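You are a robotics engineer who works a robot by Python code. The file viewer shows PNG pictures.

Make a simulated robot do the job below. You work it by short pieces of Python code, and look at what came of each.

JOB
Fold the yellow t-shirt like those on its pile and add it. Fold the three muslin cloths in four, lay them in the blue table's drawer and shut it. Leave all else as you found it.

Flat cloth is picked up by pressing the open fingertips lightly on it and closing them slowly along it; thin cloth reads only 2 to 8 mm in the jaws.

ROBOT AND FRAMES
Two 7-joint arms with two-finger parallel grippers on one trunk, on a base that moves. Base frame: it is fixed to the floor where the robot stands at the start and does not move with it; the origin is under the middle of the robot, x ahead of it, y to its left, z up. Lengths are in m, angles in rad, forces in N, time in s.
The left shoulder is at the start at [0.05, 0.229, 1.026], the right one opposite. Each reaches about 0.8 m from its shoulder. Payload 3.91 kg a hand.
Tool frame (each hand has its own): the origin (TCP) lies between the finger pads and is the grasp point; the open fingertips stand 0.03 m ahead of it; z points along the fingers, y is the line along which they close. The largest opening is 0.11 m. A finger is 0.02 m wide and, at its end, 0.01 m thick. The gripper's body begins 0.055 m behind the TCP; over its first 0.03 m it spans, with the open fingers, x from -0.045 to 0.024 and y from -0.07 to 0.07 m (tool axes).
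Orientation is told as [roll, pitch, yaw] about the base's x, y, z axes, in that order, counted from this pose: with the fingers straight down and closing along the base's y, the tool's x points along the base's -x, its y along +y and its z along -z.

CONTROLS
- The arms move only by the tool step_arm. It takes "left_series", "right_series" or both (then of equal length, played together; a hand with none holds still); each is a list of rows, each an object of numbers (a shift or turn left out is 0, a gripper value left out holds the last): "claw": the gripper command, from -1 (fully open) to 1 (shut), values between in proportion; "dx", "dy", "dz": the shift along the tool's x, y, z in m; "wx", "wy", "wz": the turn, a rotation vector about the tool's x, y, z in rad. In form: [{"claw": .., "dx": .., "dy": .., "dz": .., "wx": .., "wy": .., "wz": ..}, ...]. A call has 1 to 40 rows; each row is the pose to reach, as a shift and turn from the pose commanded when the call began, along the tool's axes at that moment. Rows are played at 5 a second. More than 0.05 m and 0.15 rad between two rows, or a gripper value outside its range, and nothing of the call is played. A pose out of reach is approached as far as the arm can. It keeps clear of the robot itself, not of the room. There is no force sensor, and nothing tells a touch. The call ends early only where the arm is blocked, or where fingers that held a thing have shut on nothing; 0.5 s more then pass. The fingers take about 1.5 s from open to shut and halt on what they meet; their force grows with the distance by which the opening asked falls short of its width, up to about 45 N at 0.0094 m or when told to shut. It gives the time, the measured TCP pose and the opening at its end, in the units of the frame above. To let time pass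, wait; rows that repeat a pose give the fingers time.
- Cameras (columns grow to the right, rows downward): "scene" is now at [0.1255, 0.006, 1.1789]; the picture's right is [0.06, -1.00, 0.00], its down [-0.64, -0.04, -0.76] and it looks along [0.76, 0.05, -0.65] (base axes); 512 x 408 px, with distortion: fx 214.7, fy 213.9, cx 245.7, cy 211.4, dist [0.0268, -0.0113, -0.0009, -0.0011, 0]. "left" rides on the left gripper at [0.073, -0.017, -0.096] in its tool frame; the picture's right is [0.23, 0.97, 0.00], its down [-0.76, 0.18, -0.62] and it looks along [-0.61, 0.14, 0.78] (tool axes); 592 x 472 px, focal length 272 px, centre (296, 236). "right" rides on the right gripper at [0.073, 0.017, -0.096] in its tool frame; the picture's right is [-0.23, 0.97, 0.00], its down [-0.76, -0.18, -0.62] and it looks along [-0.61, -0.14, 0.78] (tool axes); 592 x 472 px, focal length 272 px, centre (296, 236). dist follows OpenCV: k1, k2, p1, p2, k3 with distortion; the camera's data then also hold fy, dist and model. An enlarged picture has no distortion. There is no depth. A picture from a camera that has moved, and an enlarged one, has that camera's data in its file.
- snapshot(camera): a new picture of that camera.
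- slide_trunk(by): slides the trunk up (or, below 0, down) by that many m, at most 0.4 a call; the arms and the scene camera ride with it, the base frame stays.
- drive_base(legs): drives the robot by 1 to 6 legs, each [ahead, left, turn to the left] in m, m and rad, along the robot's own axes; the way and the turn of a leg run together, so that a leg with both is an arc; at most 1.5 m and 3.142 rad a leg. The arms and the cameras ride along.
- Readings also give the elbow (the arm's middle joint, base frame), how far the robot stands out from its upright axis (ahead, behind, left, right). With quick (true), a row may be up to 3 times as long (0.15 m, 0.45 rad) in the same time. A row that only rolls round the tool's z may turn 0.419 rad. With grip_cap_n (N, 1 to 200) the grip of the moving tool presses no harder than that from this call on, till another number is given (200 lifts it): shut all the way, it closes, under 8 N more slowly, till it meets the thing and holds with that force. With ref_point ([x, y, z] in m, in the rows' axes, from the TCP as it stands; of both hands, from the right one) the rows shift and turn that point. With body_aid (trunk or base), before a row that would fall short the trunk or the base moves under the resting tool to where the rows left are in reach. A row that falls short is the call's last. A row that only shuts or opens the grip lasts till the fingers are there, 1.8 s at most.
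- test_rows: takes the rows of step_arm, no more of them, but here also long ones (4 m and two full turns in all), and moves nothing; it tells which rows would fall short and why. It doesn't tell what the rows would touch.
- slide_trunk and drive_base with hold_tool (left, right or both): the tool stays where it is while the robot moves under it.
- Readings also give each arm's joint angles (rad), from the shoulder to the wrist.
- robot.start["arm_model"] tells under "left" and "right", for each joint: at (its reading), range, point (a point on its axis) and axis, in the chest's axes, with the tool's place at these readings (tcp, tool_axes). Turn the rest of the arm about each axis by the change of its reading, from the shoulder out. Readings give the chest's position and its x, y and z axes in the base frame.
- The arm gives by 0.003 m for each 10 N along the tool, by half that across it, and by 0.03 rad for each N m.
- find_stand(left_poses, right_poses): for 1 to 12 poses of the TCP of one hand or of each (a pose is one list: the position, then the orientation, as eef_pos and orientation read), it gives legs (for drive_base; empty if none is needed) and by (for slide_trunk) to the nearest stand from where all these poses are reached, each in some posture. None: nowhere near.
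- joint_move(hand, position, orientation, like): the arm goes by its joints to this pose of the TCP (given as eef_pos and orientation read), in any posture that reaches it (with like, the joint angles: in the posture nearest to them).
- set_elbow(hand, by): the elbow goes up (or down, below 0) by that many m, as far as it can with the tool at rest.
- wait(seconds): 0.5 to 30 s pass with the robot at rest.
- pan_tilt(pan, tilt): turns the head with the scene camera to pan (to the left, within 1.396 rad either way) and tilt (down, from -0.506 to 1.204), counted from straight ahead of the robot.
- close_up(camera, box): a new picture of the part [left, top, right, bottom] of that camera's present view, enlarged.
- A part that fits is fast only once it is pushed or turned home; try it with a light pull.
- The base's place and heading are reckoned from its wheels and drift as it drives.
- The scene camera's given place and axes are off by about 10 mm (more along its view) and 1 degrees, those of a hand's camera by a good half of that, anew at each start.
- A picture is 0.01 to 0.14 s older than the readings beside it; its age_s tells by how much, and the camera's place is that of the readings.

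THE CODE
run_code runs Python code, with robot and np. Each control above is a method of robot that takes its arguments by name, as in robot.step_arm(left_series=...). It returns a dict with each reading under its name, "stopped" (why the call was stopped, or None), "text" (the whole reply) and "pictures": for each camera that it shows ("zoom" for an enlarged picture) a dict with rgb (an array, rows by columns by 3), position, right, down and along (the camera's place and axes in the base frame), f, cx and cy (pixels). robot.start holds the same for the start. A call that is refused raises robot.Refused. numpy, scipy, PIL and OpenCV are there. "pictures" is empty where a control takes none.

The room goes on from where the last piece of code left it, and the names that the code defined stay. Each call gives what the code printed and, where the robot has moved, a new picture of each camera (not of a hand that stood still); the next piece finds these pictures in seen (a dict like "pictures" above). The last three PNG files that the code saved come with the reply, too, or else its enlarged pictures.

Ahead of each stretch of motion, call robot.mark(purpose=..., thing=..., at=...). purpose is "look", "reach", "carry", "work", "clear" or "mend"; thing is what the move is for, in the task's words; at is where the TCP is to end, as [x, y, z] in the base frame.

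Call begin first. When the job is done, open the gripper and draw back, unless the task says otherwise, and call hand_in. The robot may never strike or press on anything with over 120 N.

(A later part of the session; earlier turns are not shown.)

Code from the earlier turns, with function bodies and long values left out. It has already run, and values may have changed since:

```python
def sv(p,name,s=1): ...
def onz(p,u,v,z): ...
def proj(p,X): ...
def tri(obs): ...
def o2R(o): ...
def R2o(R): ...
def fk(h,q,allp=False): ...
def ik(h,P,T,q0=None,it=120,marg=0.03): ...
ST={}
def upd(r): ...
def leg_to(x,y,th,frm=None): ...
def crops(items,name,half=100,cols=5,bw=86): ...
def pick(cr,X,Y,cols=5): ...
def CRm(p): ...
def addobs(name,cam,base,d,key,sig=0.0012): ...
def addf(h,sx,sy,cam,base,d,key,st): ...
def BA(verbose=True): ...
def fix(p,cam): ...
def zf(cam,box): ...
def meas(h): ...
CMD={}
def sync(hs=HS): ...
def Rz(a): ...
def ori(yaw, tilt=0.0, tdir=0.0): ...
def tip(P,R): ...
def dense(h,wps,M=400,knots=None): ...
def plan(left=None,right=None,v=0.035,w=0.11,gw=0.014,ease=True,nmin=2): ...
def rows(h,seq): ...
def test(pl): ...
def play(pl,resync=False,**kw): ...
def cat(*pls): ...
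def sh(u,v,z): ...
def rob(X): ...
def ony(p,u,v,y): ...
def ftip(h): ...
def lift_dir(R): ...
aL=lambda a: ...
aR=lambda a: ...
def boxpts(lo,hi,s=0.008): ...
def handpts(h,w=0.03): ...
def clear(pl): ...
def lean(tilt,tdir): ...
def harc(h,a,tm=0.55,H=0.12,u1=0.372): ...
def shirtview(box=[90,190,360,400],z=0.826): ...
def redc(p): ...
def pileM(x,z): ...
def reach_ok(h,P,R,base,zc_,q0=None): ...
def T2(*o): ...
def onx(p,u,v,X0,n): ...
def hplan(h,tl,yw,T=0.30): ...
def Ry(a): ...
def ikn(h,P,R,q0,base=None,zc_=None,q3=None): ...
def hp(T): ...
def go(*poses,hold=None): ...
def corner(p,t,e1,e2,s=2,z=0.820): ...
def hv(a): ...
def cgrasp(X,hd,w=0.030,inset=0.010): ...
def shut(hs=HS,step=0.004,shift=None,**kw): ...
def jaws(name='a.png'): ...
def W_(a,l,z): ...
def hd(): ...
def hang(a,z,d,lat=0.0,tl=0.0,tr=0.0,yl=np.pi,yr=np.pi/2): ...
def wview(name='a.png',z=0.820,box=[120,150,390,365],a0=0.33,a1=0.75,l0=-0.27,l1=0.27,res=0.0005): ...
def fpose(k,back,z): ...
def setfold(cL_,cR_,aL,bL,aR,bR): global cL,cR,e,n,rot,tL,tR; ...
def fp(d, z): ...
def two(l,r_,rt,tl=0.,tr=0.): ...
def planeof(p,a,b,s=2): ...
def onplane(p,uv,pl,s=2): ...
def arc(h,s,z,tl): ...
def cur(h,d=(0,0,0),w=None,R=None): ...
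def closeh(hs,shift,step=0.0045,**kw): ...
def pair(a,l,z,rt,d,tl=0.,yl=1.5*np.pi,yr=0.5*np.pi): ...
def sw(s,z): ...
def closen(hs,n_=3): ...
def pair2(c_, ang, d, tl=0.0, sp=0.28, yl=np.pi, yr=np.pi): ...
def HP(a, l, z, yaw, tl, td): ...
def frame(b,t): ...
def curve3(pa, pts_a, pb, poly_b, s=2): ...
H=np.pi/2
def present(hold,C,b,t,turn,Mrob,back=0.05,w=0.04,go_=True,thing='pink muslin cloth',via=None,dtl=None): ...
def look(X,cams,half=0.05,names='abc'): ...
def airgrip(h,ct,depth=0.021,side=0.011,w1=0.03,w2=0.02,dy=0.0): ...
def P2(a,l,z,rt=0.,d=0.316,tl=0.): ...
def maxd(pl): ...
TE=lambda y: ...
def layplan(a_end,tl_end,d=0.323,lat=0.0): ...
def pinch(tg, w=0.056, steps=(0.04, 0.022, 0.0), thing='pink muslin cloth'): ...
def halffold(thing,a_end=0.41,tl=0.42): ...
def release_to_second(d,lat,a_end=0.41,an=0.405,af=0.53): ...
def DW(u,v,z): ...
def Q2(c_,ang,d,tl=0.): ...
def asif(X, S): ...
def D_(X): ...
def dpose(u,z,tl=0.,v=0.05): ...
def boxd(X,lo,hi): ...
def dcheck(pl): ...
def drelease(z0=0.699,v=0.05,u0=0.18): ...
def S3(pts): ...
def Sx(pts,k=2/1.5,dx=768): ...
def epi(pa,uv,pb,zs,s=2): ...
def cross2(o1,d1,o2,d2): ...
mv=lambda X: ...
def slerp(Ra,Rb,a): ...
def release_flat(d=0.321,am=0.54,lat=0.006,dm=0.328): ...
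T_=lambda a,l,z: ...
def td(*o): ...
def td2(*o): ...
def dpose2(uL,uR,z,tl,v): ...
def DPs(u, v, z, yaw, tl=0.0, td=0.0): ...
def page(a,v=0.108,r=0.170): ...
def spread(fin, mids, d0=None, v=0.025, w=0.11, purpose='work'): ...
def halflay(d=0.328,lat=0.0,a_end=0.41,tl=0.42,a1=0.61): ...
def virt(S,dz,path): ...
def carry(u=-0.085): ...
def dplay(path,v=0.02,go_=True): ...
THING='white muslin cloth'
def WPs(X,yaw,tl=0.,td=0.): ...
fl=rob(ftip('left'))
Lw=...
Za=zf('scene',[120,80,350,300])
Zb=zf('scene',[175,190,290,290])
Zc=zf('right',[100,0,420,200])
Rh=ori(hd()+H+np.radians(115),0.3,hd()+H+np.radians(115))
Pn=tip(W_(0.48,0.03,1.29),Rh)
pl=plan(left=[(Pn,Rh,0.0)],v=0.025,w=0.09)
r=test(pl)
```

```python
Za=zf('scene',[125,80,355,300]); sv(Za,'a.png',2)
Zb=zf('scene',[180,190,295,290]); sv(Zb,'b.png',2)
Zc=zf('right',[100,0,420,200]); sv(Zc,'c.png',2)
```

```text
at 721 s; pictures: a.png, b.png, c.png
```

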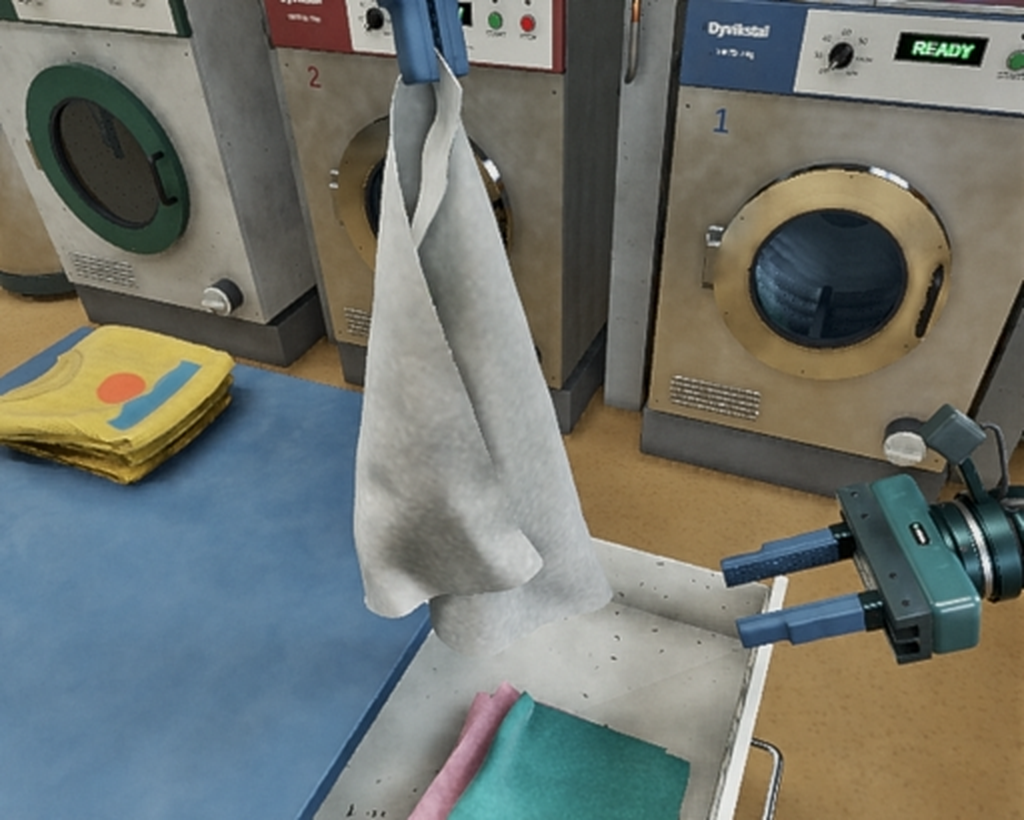

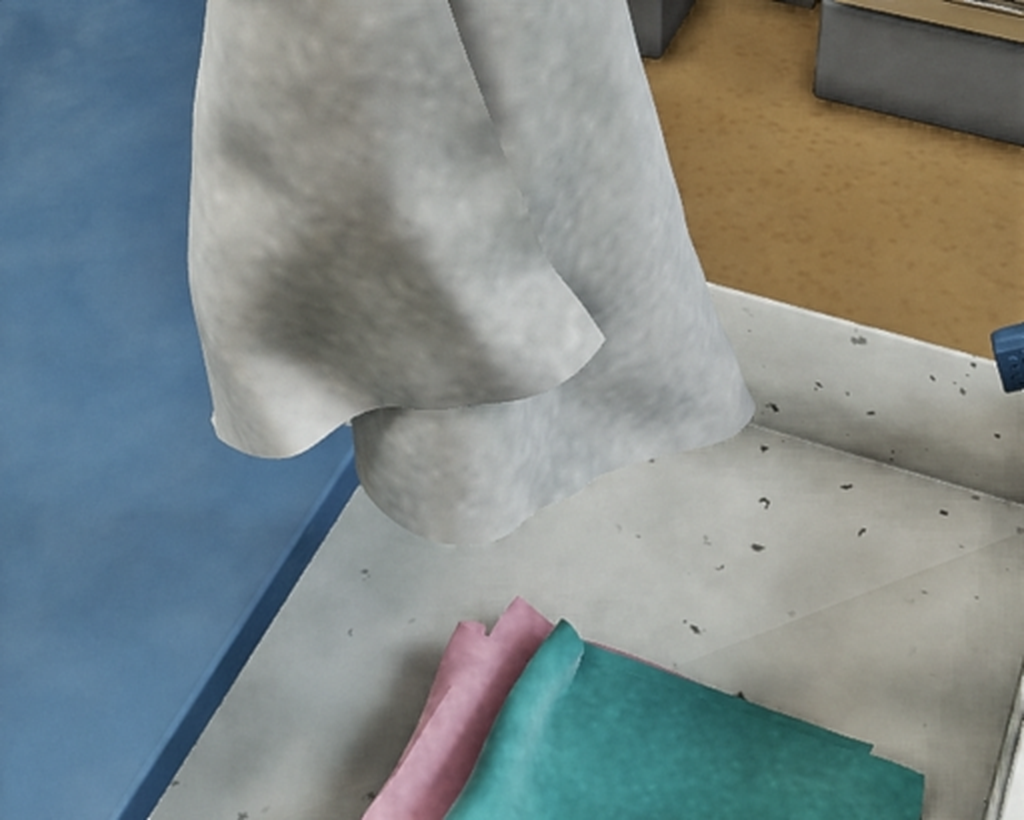

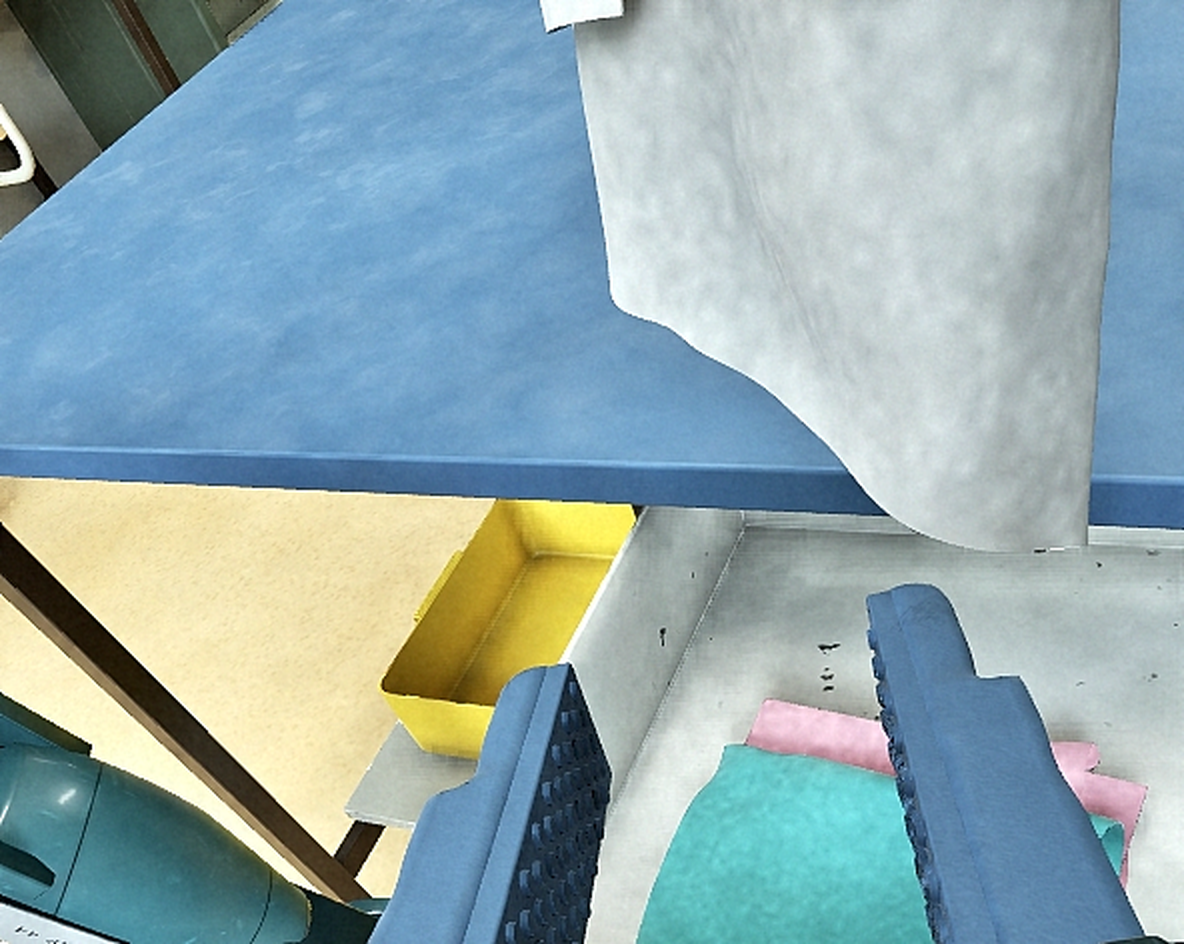

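```python
for q in [(622,16),(548,32)]:
    X=T2((Zb,604,338,2),(Zc,*q,2)); print(rob(X),np.linalg.norm(X-ftip('left')))
Zd=zf('right',[215,0,315,40]); sv(Zd,'c.png',2)
Ze=zf('scene',[222,205,262,245]); sv(Ze,'b.png',2)
```

```text
[0.5521 0.2981 1.0217] [0.0015 0.0015]
[ 0.4595 -0.0106  1.0217] 0.2721132393557327
[0.5482 0.307  1.0261] [0.0058 0.0058]
[ 0.4498 -0.0116  1.0261] 0.26889755317085245
at 721 s; pictures: c.png, b.png
```

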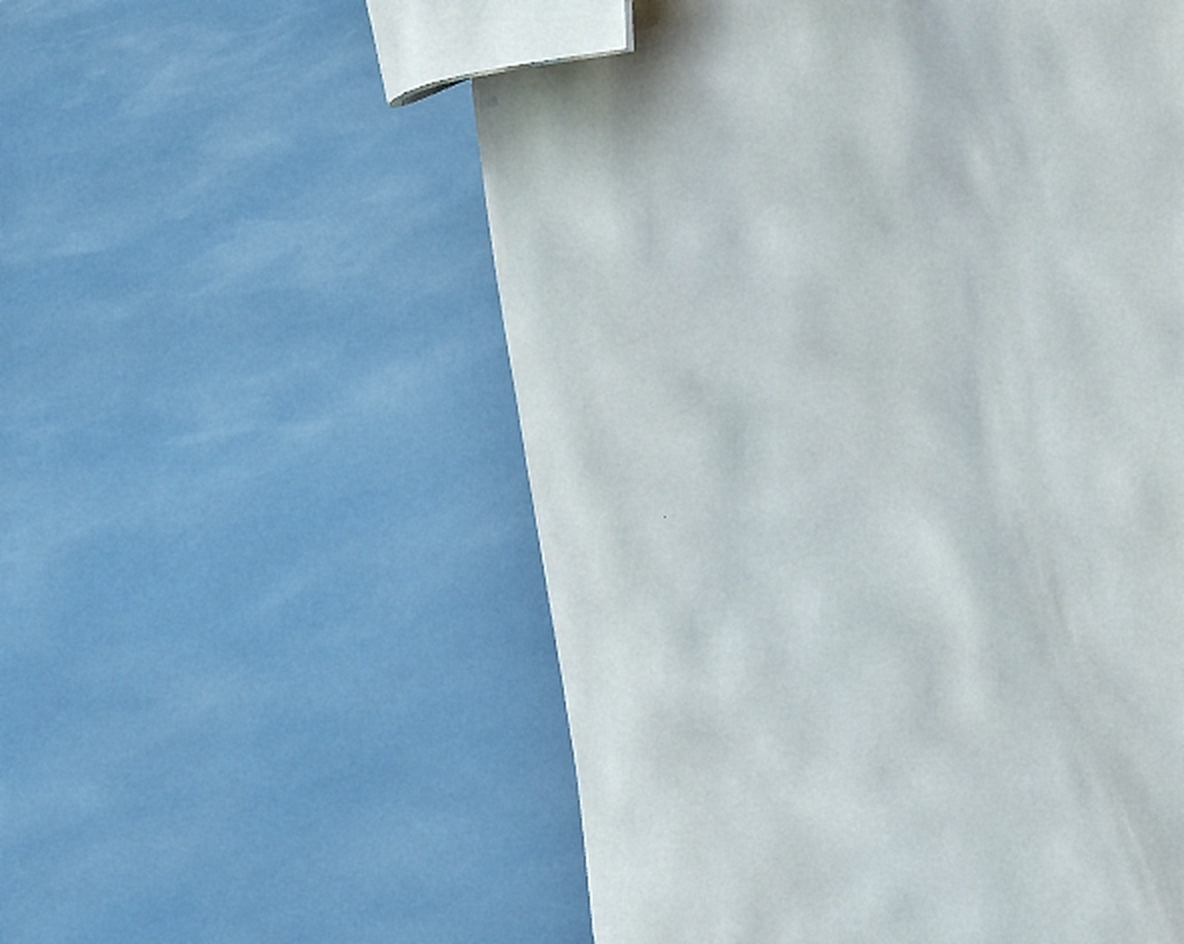

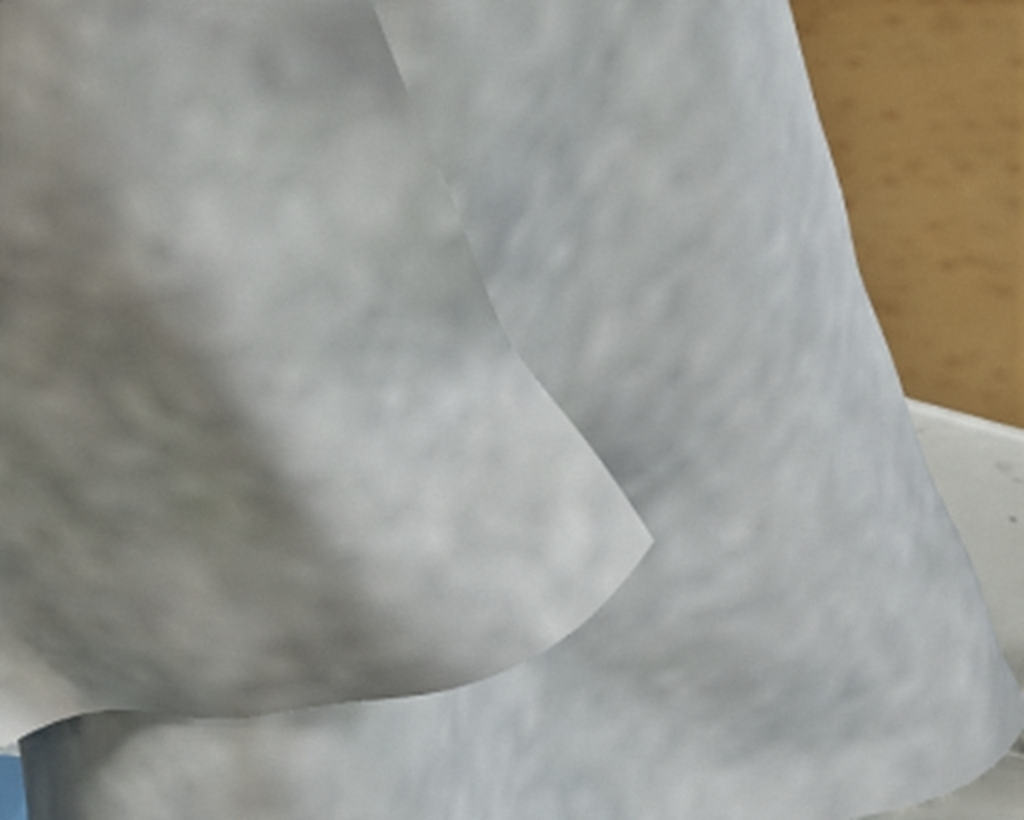

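```python
Cw=T2((Ze,654,541,2),(Zd,633,49,2)); print(rob(Cw))
le=curve3(Ze,[(630,575),(600,610),(570,635),(520,662),(480,680),(440,692)],Zd,[(633,51),(560,60),(500,71),(440,85),(392,103)])
for X in le: print(np.round(rob(X),3),(proj(Zd,X)[0]*2).round())
le2=curve3(Ze,[(440,692),(380,701),(300,710),(200,717)],Zd,[(392,105),(430,97),(470,83),(520,70)])
for X in le2: print(np.round(rob(X),3),(proj(Zd,X)[0]*2).round())
print(rob(tri([(Ze,630/2,505/2),(Zd,631/2,0)])[0]))
```

```text
[0.5518 0.298  1.0216] [0.0012 0.0012]
[ 0.4596 -0.0108  1.0216]
[ 0.458 -0.008  1.02 ] [616.  53.]
[ 0.453 -0.004  1.02 ] [535.  64.]
[ 0.45  -0.001  1.019] [489.  73.]
[0.447 0.005 1.017] [457.  81.]
[0.446 0.009 1.016] [441.  85.]
[0.445 0.014 1.015] [441.  85.]
[0.446 0.014 1.015] [449.  91.]
[0.446 0.02  1.013] [468.  84.]
[0.447 0.029 1.01 ] [502.  75.]
[0.448 0.041 1.008] [525.  58.]
[ 0.461  -0.0086  1.024 ]
at 721 s; pictures: none, as the robot has not moved
```

```python
b_=Qh=Rz(hd()); b_=Qh@np.array([np.cos(np.radians(113)),np.sin(np.radians(113)),-0.25]); t_=Qh@np.array([0.1,0.25,0.96])
Rg=frame(b_,t_); Cc=Cw+Qh@np.array([-0.003,-0.001,0])
pre=Cc-0.028*Rg[:,2]+0.011*Rg[:,0]; print(rob(pre))
pl=plan(right=[(tip(pre-0.03*Rg[:,2],Rg),Rg,0.034),(tip(pre,Rg),Rg,0.03)],v=0.025,w=0.1); r=test(pl); c_=clear(pl)
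if 'every row' in r['text']:
    robot.mark(purpose='reach',thing=THING,at=list(tip(Cc+0.02*Rg[:,2],Rg))); play(pl)
    Zs=look(Cw,('scene','right'),0.05)
```

```text
[ 0.4681 -0.0336  1.0389]
7 rows: every row is in reach
hand-hand min 0.181 (end 0.181), lowest body z 0.969
right pos [0.5108 0.2649 1.0479] err [0.0004 0.0006 0.0018] rot [-0.0008  0.0029  0.0021] w 0.0312 q [1.007, 0.534, -1.058, 1.237, -0.768, 1.417, -1.321] elb [0.1531, 0.352, 1.099]
t 723.0 chest [0.4242, 0.7364, 1.238]
at 723 s; pictures: scene, right, a.png, b.png
```

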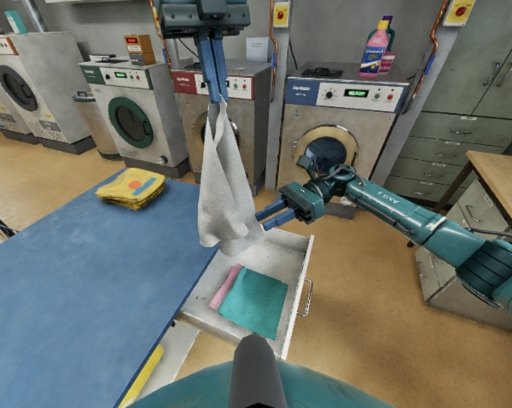

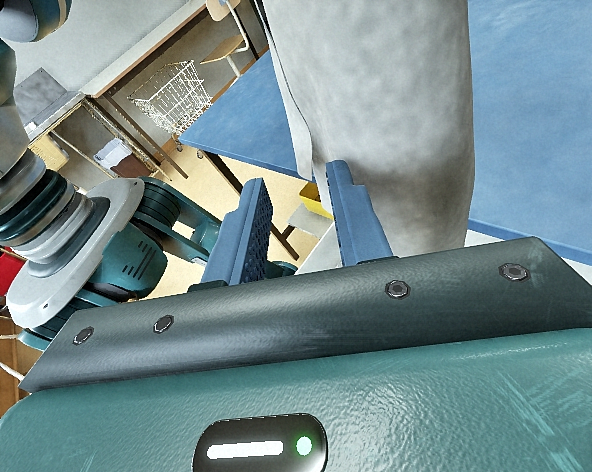

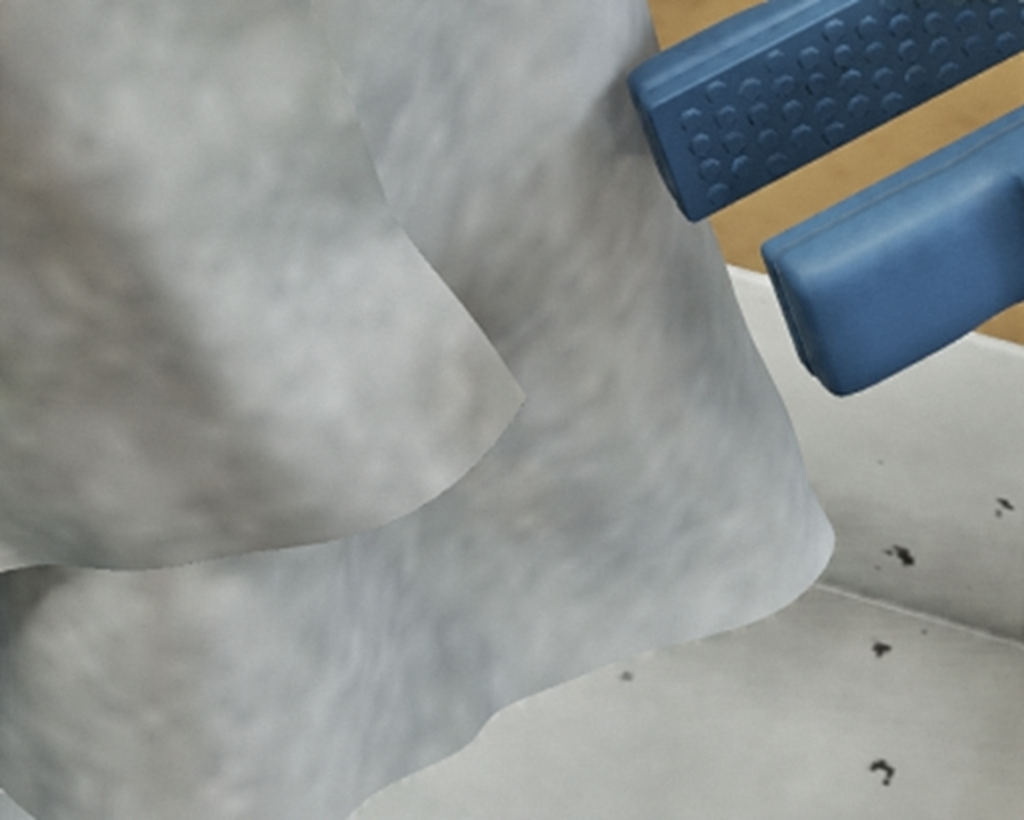

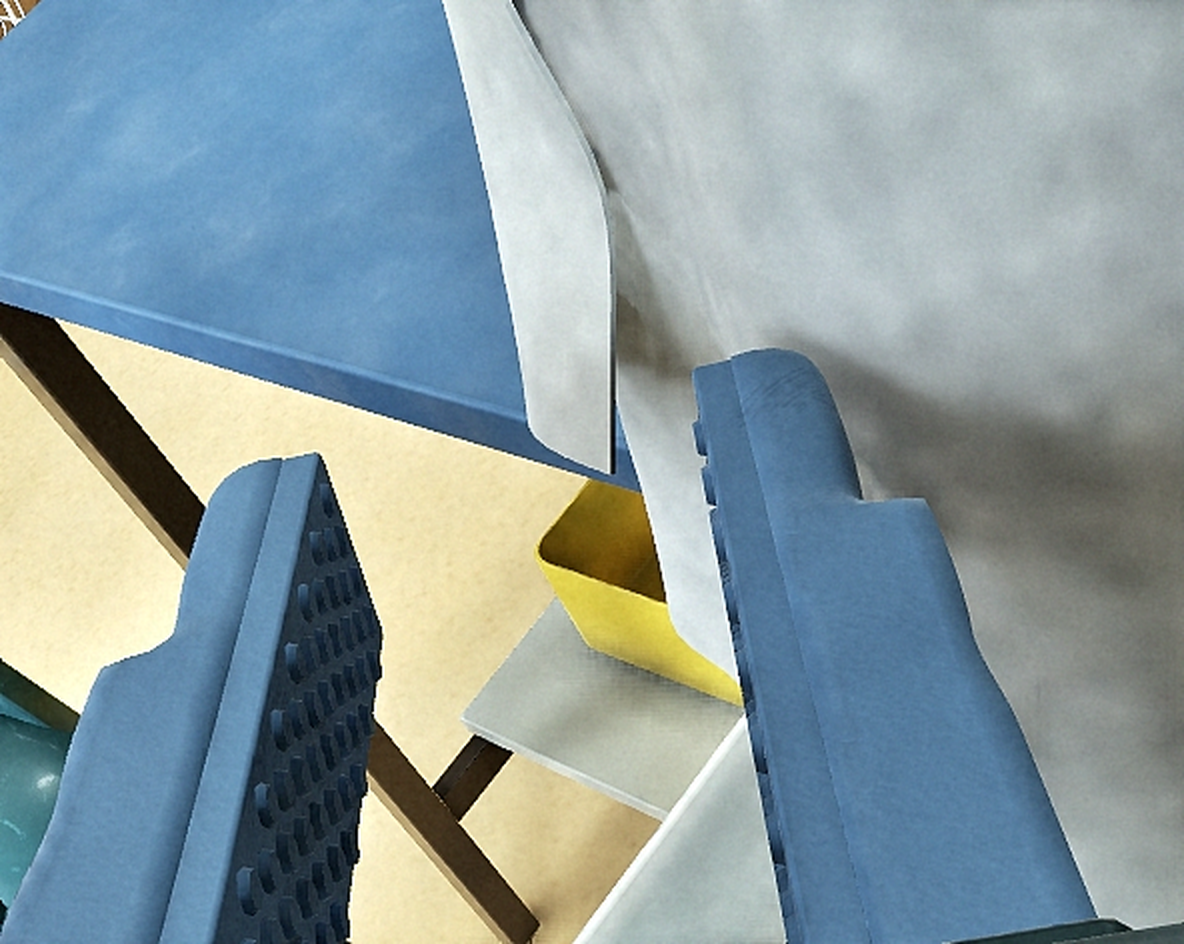

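```python
P,R=CMD['right']; Pm,Rm=meas('right')
X=T2((Zs[0],526,398,2),(Zs[1],612,472,2)); ct=Rm.T@(X-Pm); print(ct)
ed=curve3(Zs[0],[(490,340),(450,285),(405,228),(375,165)],Zs[1],[(612,472),(613,380),(613,280),(608,195),(585,135),(550,70),(515,0)])
for Y in ed: print('E1',np.round(Rm.T@(Y-Pm),4),(proj(Zs[1],Y)[0]*2).round())
ed=curve3(Zs[0],[(500,440),(460,480),(420,508),(380,526)],Zs[1],[(612,472),(570,456),(545,442),(528,428)])
for Y in ed: print('low',np.round(Rm.T@(Y-Pm),4),(proj(Zs[1],Y)[0]*2).round())
```

```text
[0.5523 0.2959 1.0219] [0.0002 0.0002]
[-0.0117  0.0057  0.0565]
E1 [-0.0027  0.0077  0.0574] [613. 388.]
E1 [0.0063 0.0096 0.0589] [613. 294.]
E1 [0.0163 0.0108 0.061 ] [604. 183.]
E1 [0.0292 0.0076 0.0616] [541.  51.]
low [-0.0117  0.0012  0.0621] [568. 459.]
low [-0.0139  0.0002  0.0685] [563. 452.]
low [-0.0124 -0.0032  0.0745] [530. 424.]
low [-0.0136 -0.0029  0.0793] [534. 415.]
at 723 s; pictures: none, as the robot has not moved
```

```python
P,R=CMD['right']
pl=plan(right=[(P+R@np.array([-0.0005,0.001,0.018]),R,0.025),(P+R@np.array([-0.001,0.0018,0.036]),R,0.025)],v=0.012); r=test(pl)
play(pl)
Zs=look(Cw,('scene','right'),0.045)
```

```text
5 rows: every row is in reach
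right pos [0.5382 0.2856 1.0374] err [0.0004 0.0002 0.0013] rot [-0.001   0.0009  0.0032] w 0.0262 q [0.981, 0.494, -1.075, 1.281, -0.799, 1.339, -1.304] elb [0.1642, 0.3552, 1.089]
t 724.8 chest [0.4242, 0.7364, 1.238]
at 725 s; pictures: scene, right, a.png, b.png
```

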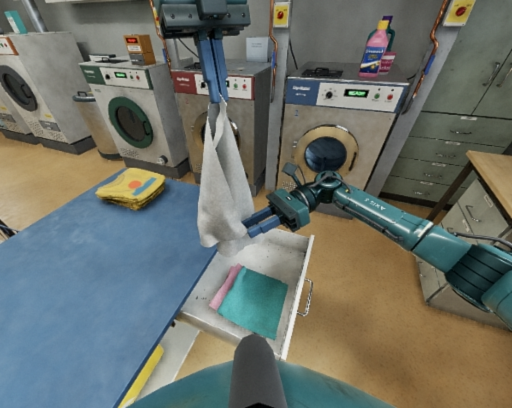

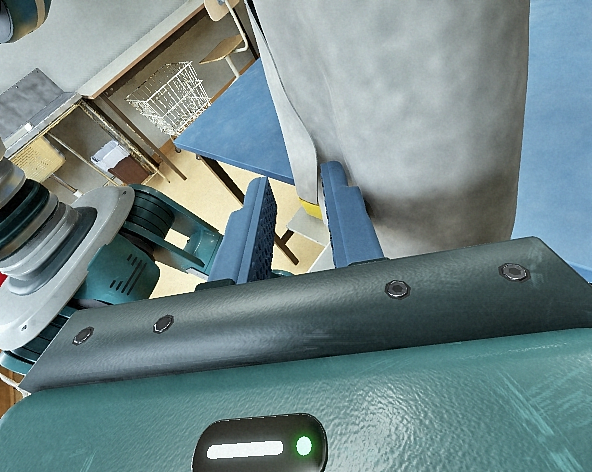

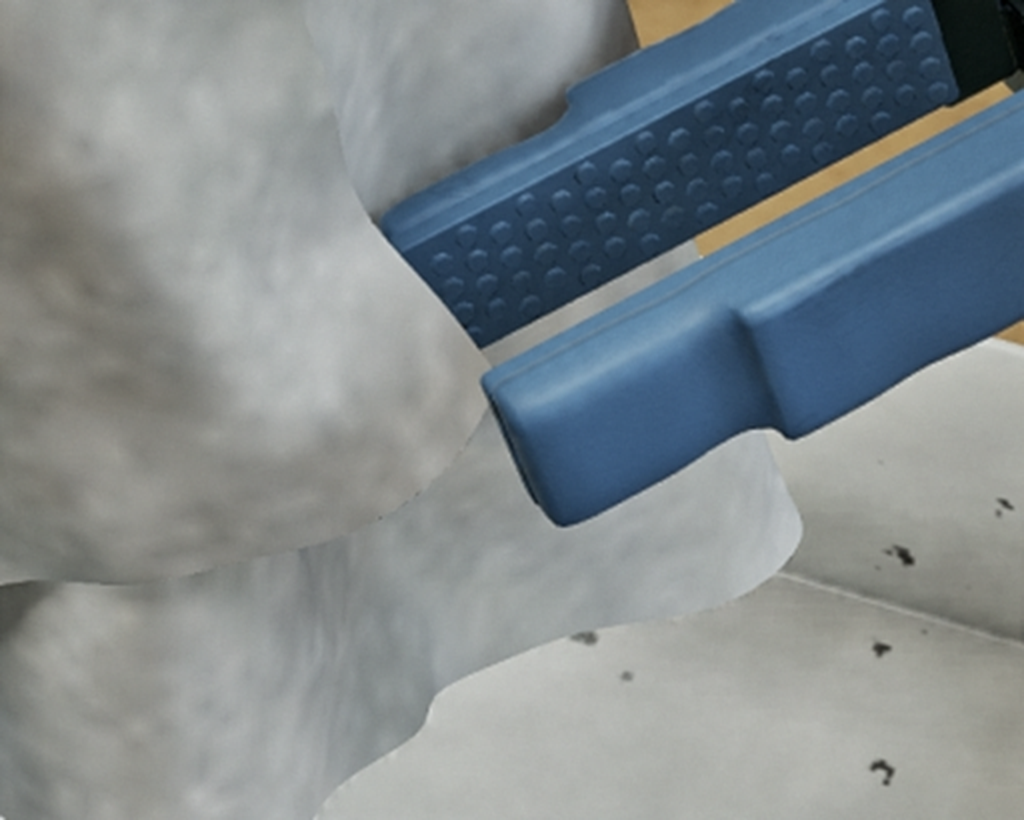

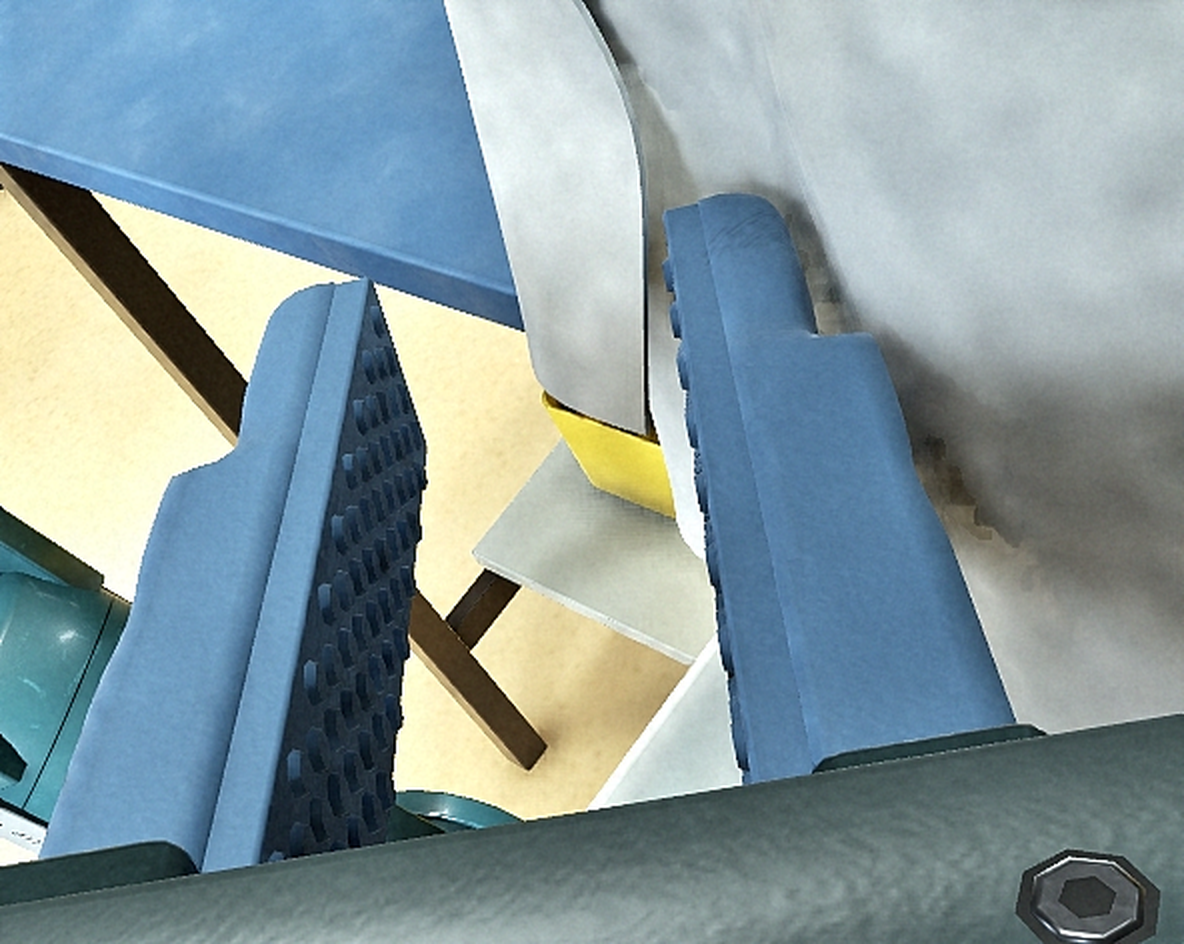

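```python
P,R=CMD['right']
pl=plan(right=[(P+R@np.array([0,0.0005,0.009]),R,0.026),(P+R@np.array([0,-0.003,0.018]),R,0.026),(P+R@np.array([0,-0.005,0.024]),R,0.026)],v=0.01); r=test(pl)
play(pl)
Zs=look(Cw,('scene','right'),0.045)
```

```text
4 rows: every row is in reach
right pos [0.5529 0.3054 1.0327] err [0.0003 0.001  0.0015] rot [-0.001   0.0009  0.0032] w 0.0262 q [0.956, 0.482, -1.089, 1.342, -0.824, 1.276, -1.279] elb [0.1661, 0.358, 1.083]
t 726.5 chest [0.4241, 0.7364, 1.238]
at 728 s; pictures: scene, right, a.png, b.png
```

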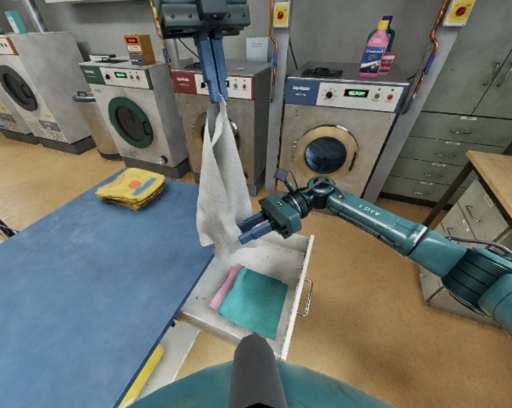

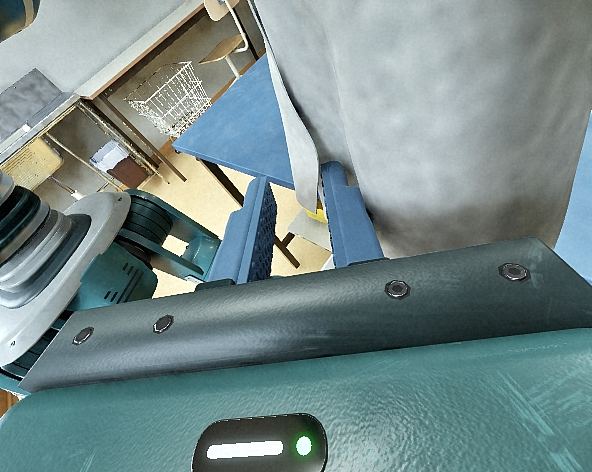

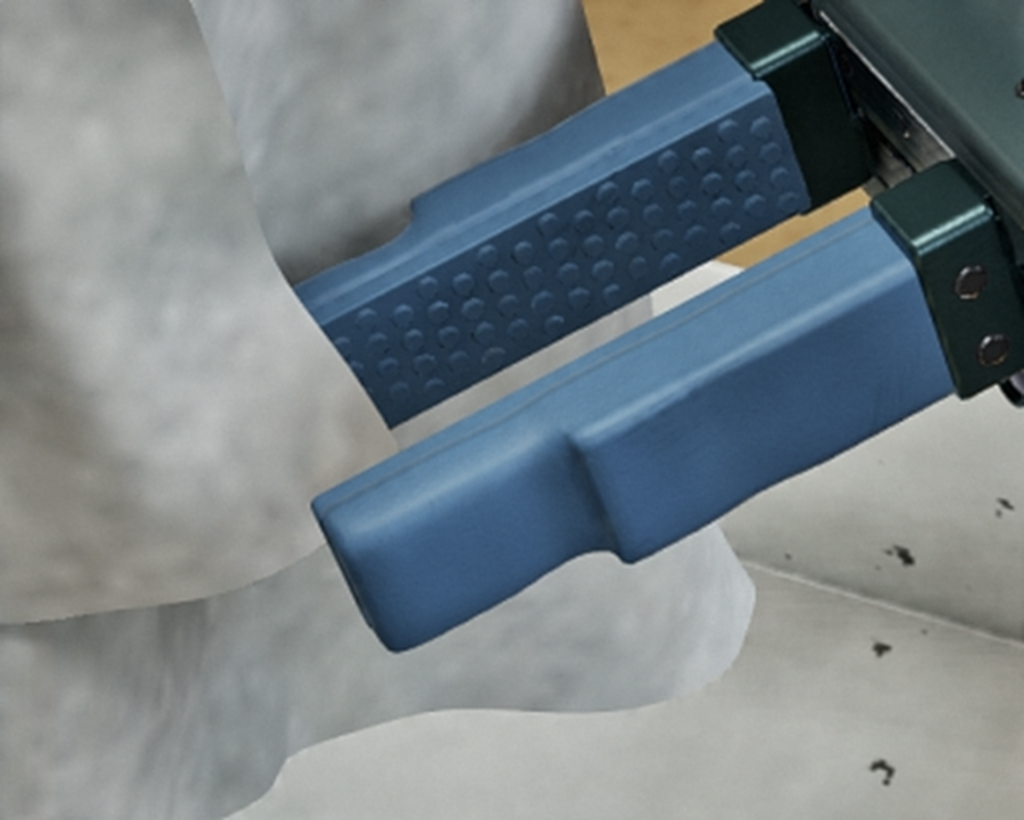

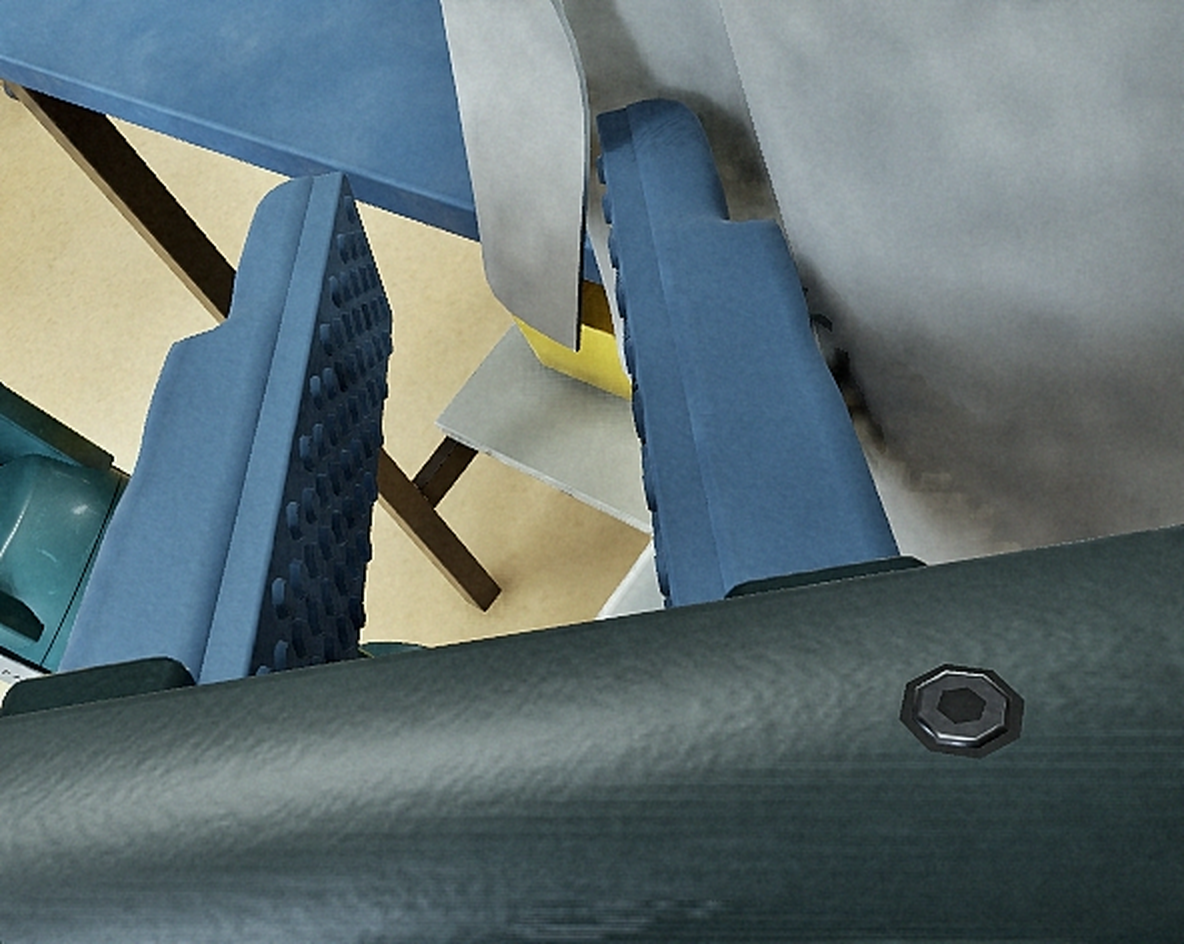

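```python
P,R=CMD['right']
pl=plan(right=[(P+R@np.array([0,-0.003,0.005]),R,0.019),(P+R@np.array([0,-0.008,0.011]),R,0.014)],v=0.006,gw=0.005); r=test(pl)
play(pl)
Zs=look(ftip('right'),('scene','right'),0.045)
```

```text
5 rows: every row is in reach
right pos [0.5563 0.3174 1.031 ] err [ 0.0003 -0.0001  0.001 ] rot [-0.0028 -0.0012  0.0015] w 0.0118 q [0.939, 0.49, -1.094, 1.393, -0.834, 1.239, -1.264] elb [0.1631, 0.361, 1.0791]
t 729.3 chest [0.4242, 0.7364, 1.238]
at 730 s; pictures: scene, right, a.png, b.png
```

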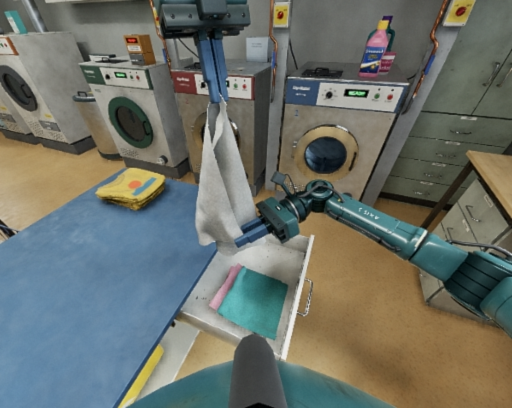

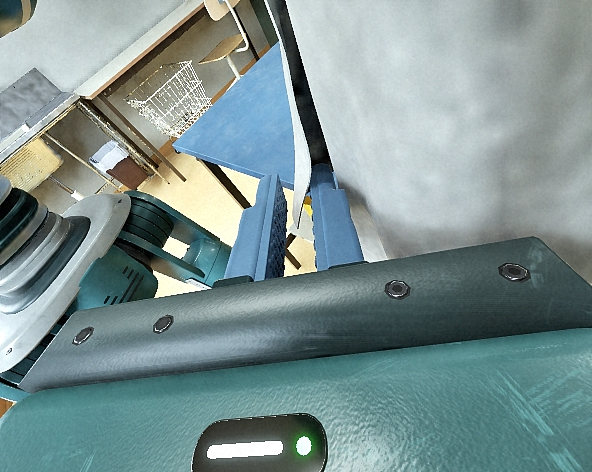

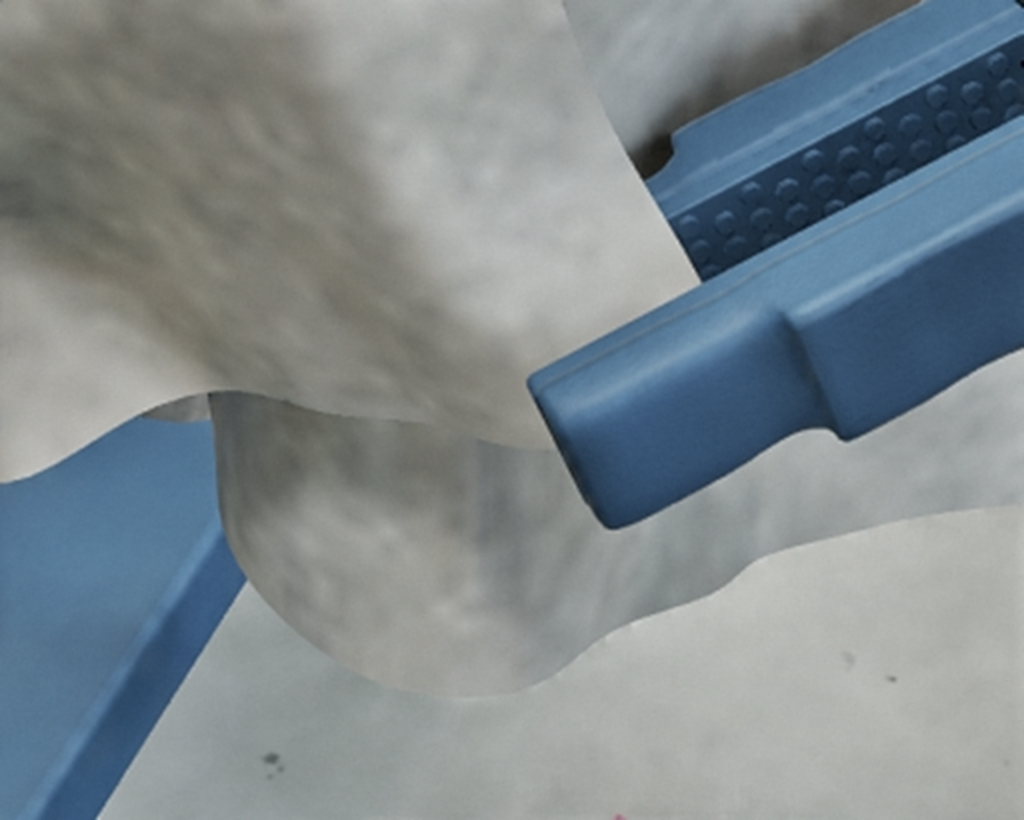

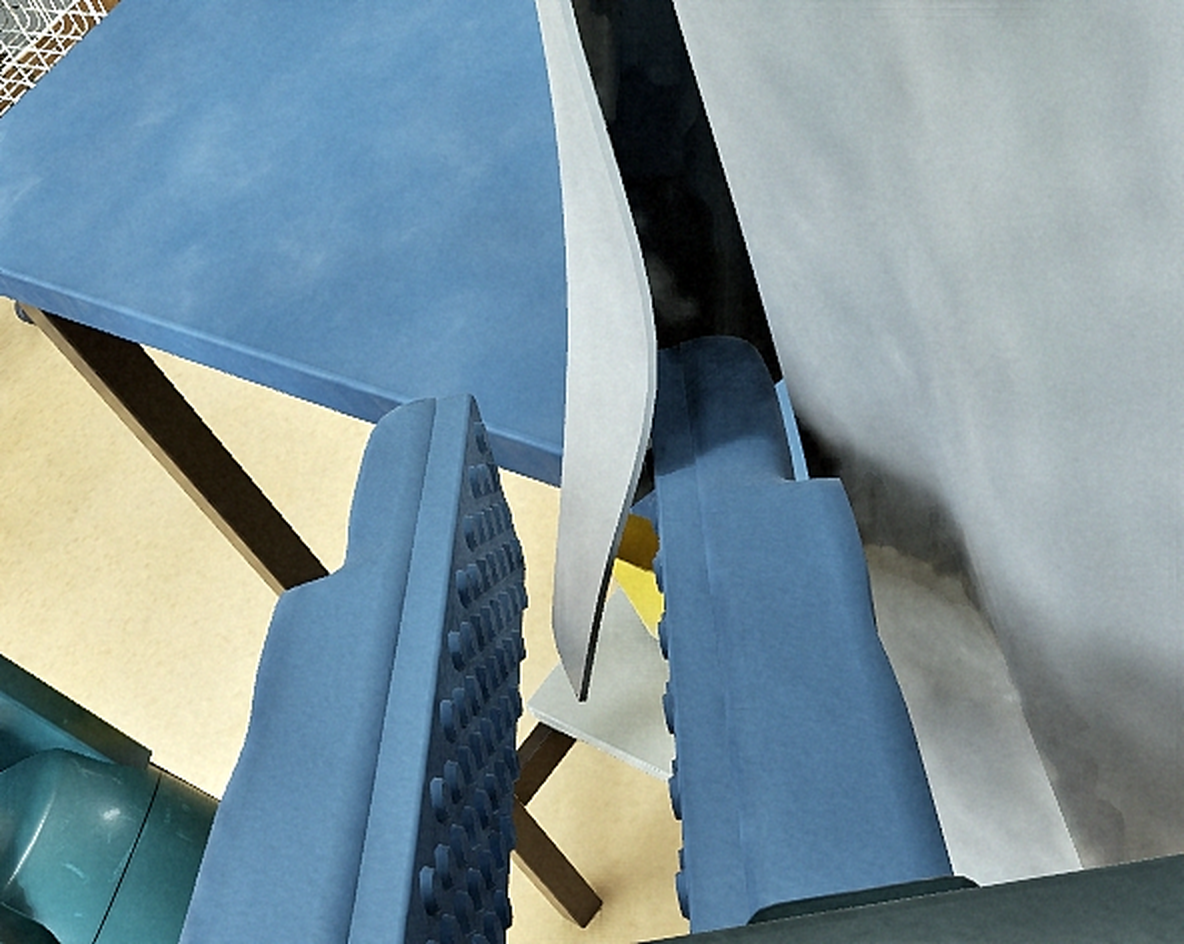

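```python
P,R=CMD['right']
play({'right':[(P,R,0.0)]})
def P2L(a,l,z,d=0.30,tl=0.,ln=0.45):
    Ra=lean(tl,hd())@ori(hd()+H,ln,hd()+H); Rb=ori(hd()-H,tl,hd())
    return (tip(W_(a,l+d/2,z),Ra),Ra),(tip(W_(a,l-d/2,z),Rb),Rb)
if ST['right_gripper_width']>0.001:
    spread(P2L(0.44,0,1.19,0.292),[(0.3,(0.455,0.01,1.18),0.35,0.28),(0.65,(0.445,0.0,1.2),0.72,0.62)])
```

```text
right pos [0.5562 0.3173 1.0309] err [ 0.0002 -0.0002  0.0009] rot [-0.0028 -0.0012  0.0015] w 0.0018 q [0.939, 0.49, -1.094, 1.391, -0.834, 1.239, -1.264] elb [0.1631, 0.361, 1.0791]
t 730.5 chest [0.4241, 0.7364, 1.238]
20 rows: left hand would fall short: row 5, 6, 7, 8, 9 (row 5: joint 3, 6 at its end (1 is at the shoulder); short by 0.003 m and 0.052 rad; another posture of the arm reaches the last pose; with body_aid the robot looks for a place from which the rows are in reach)
hand-hand min 0.032 (end 0.035), lowest body z 0.991
[0.48   0.0301 1.29  ] [0.4308 0.0257 1.0228] 0.2717865568239079 0.29200000000000004
at 731 s; pictures: scene, right
```

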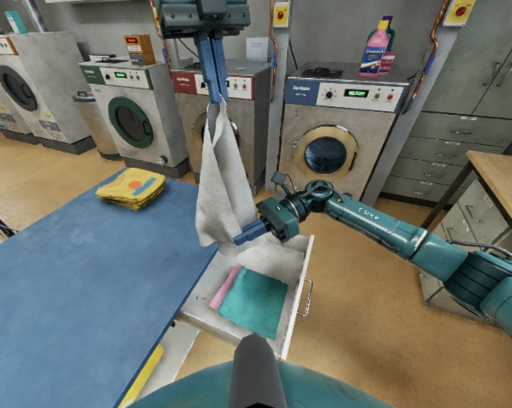

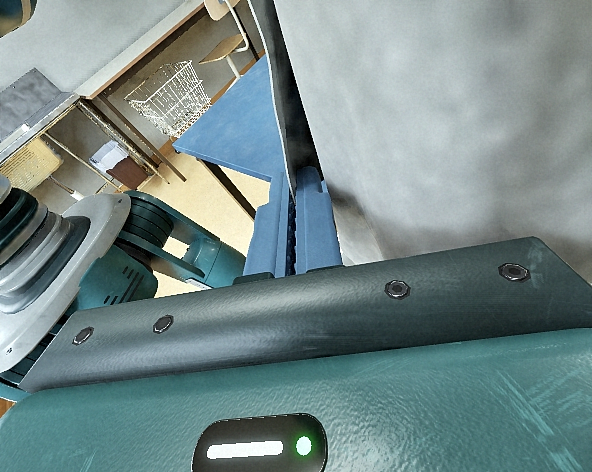

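```python
Za=zf('scene',[130,135,360,310]); sv(Za,'a.png',2)
Zb=zf('left',[200,0,440,220]); Zc=zf('right',[170,0,410,200]); sv(Zb,'b.png',2); sv(Zc,'c.png',2)
```

```text
at 732 s; pictures: a.png, b.png, c.png
```

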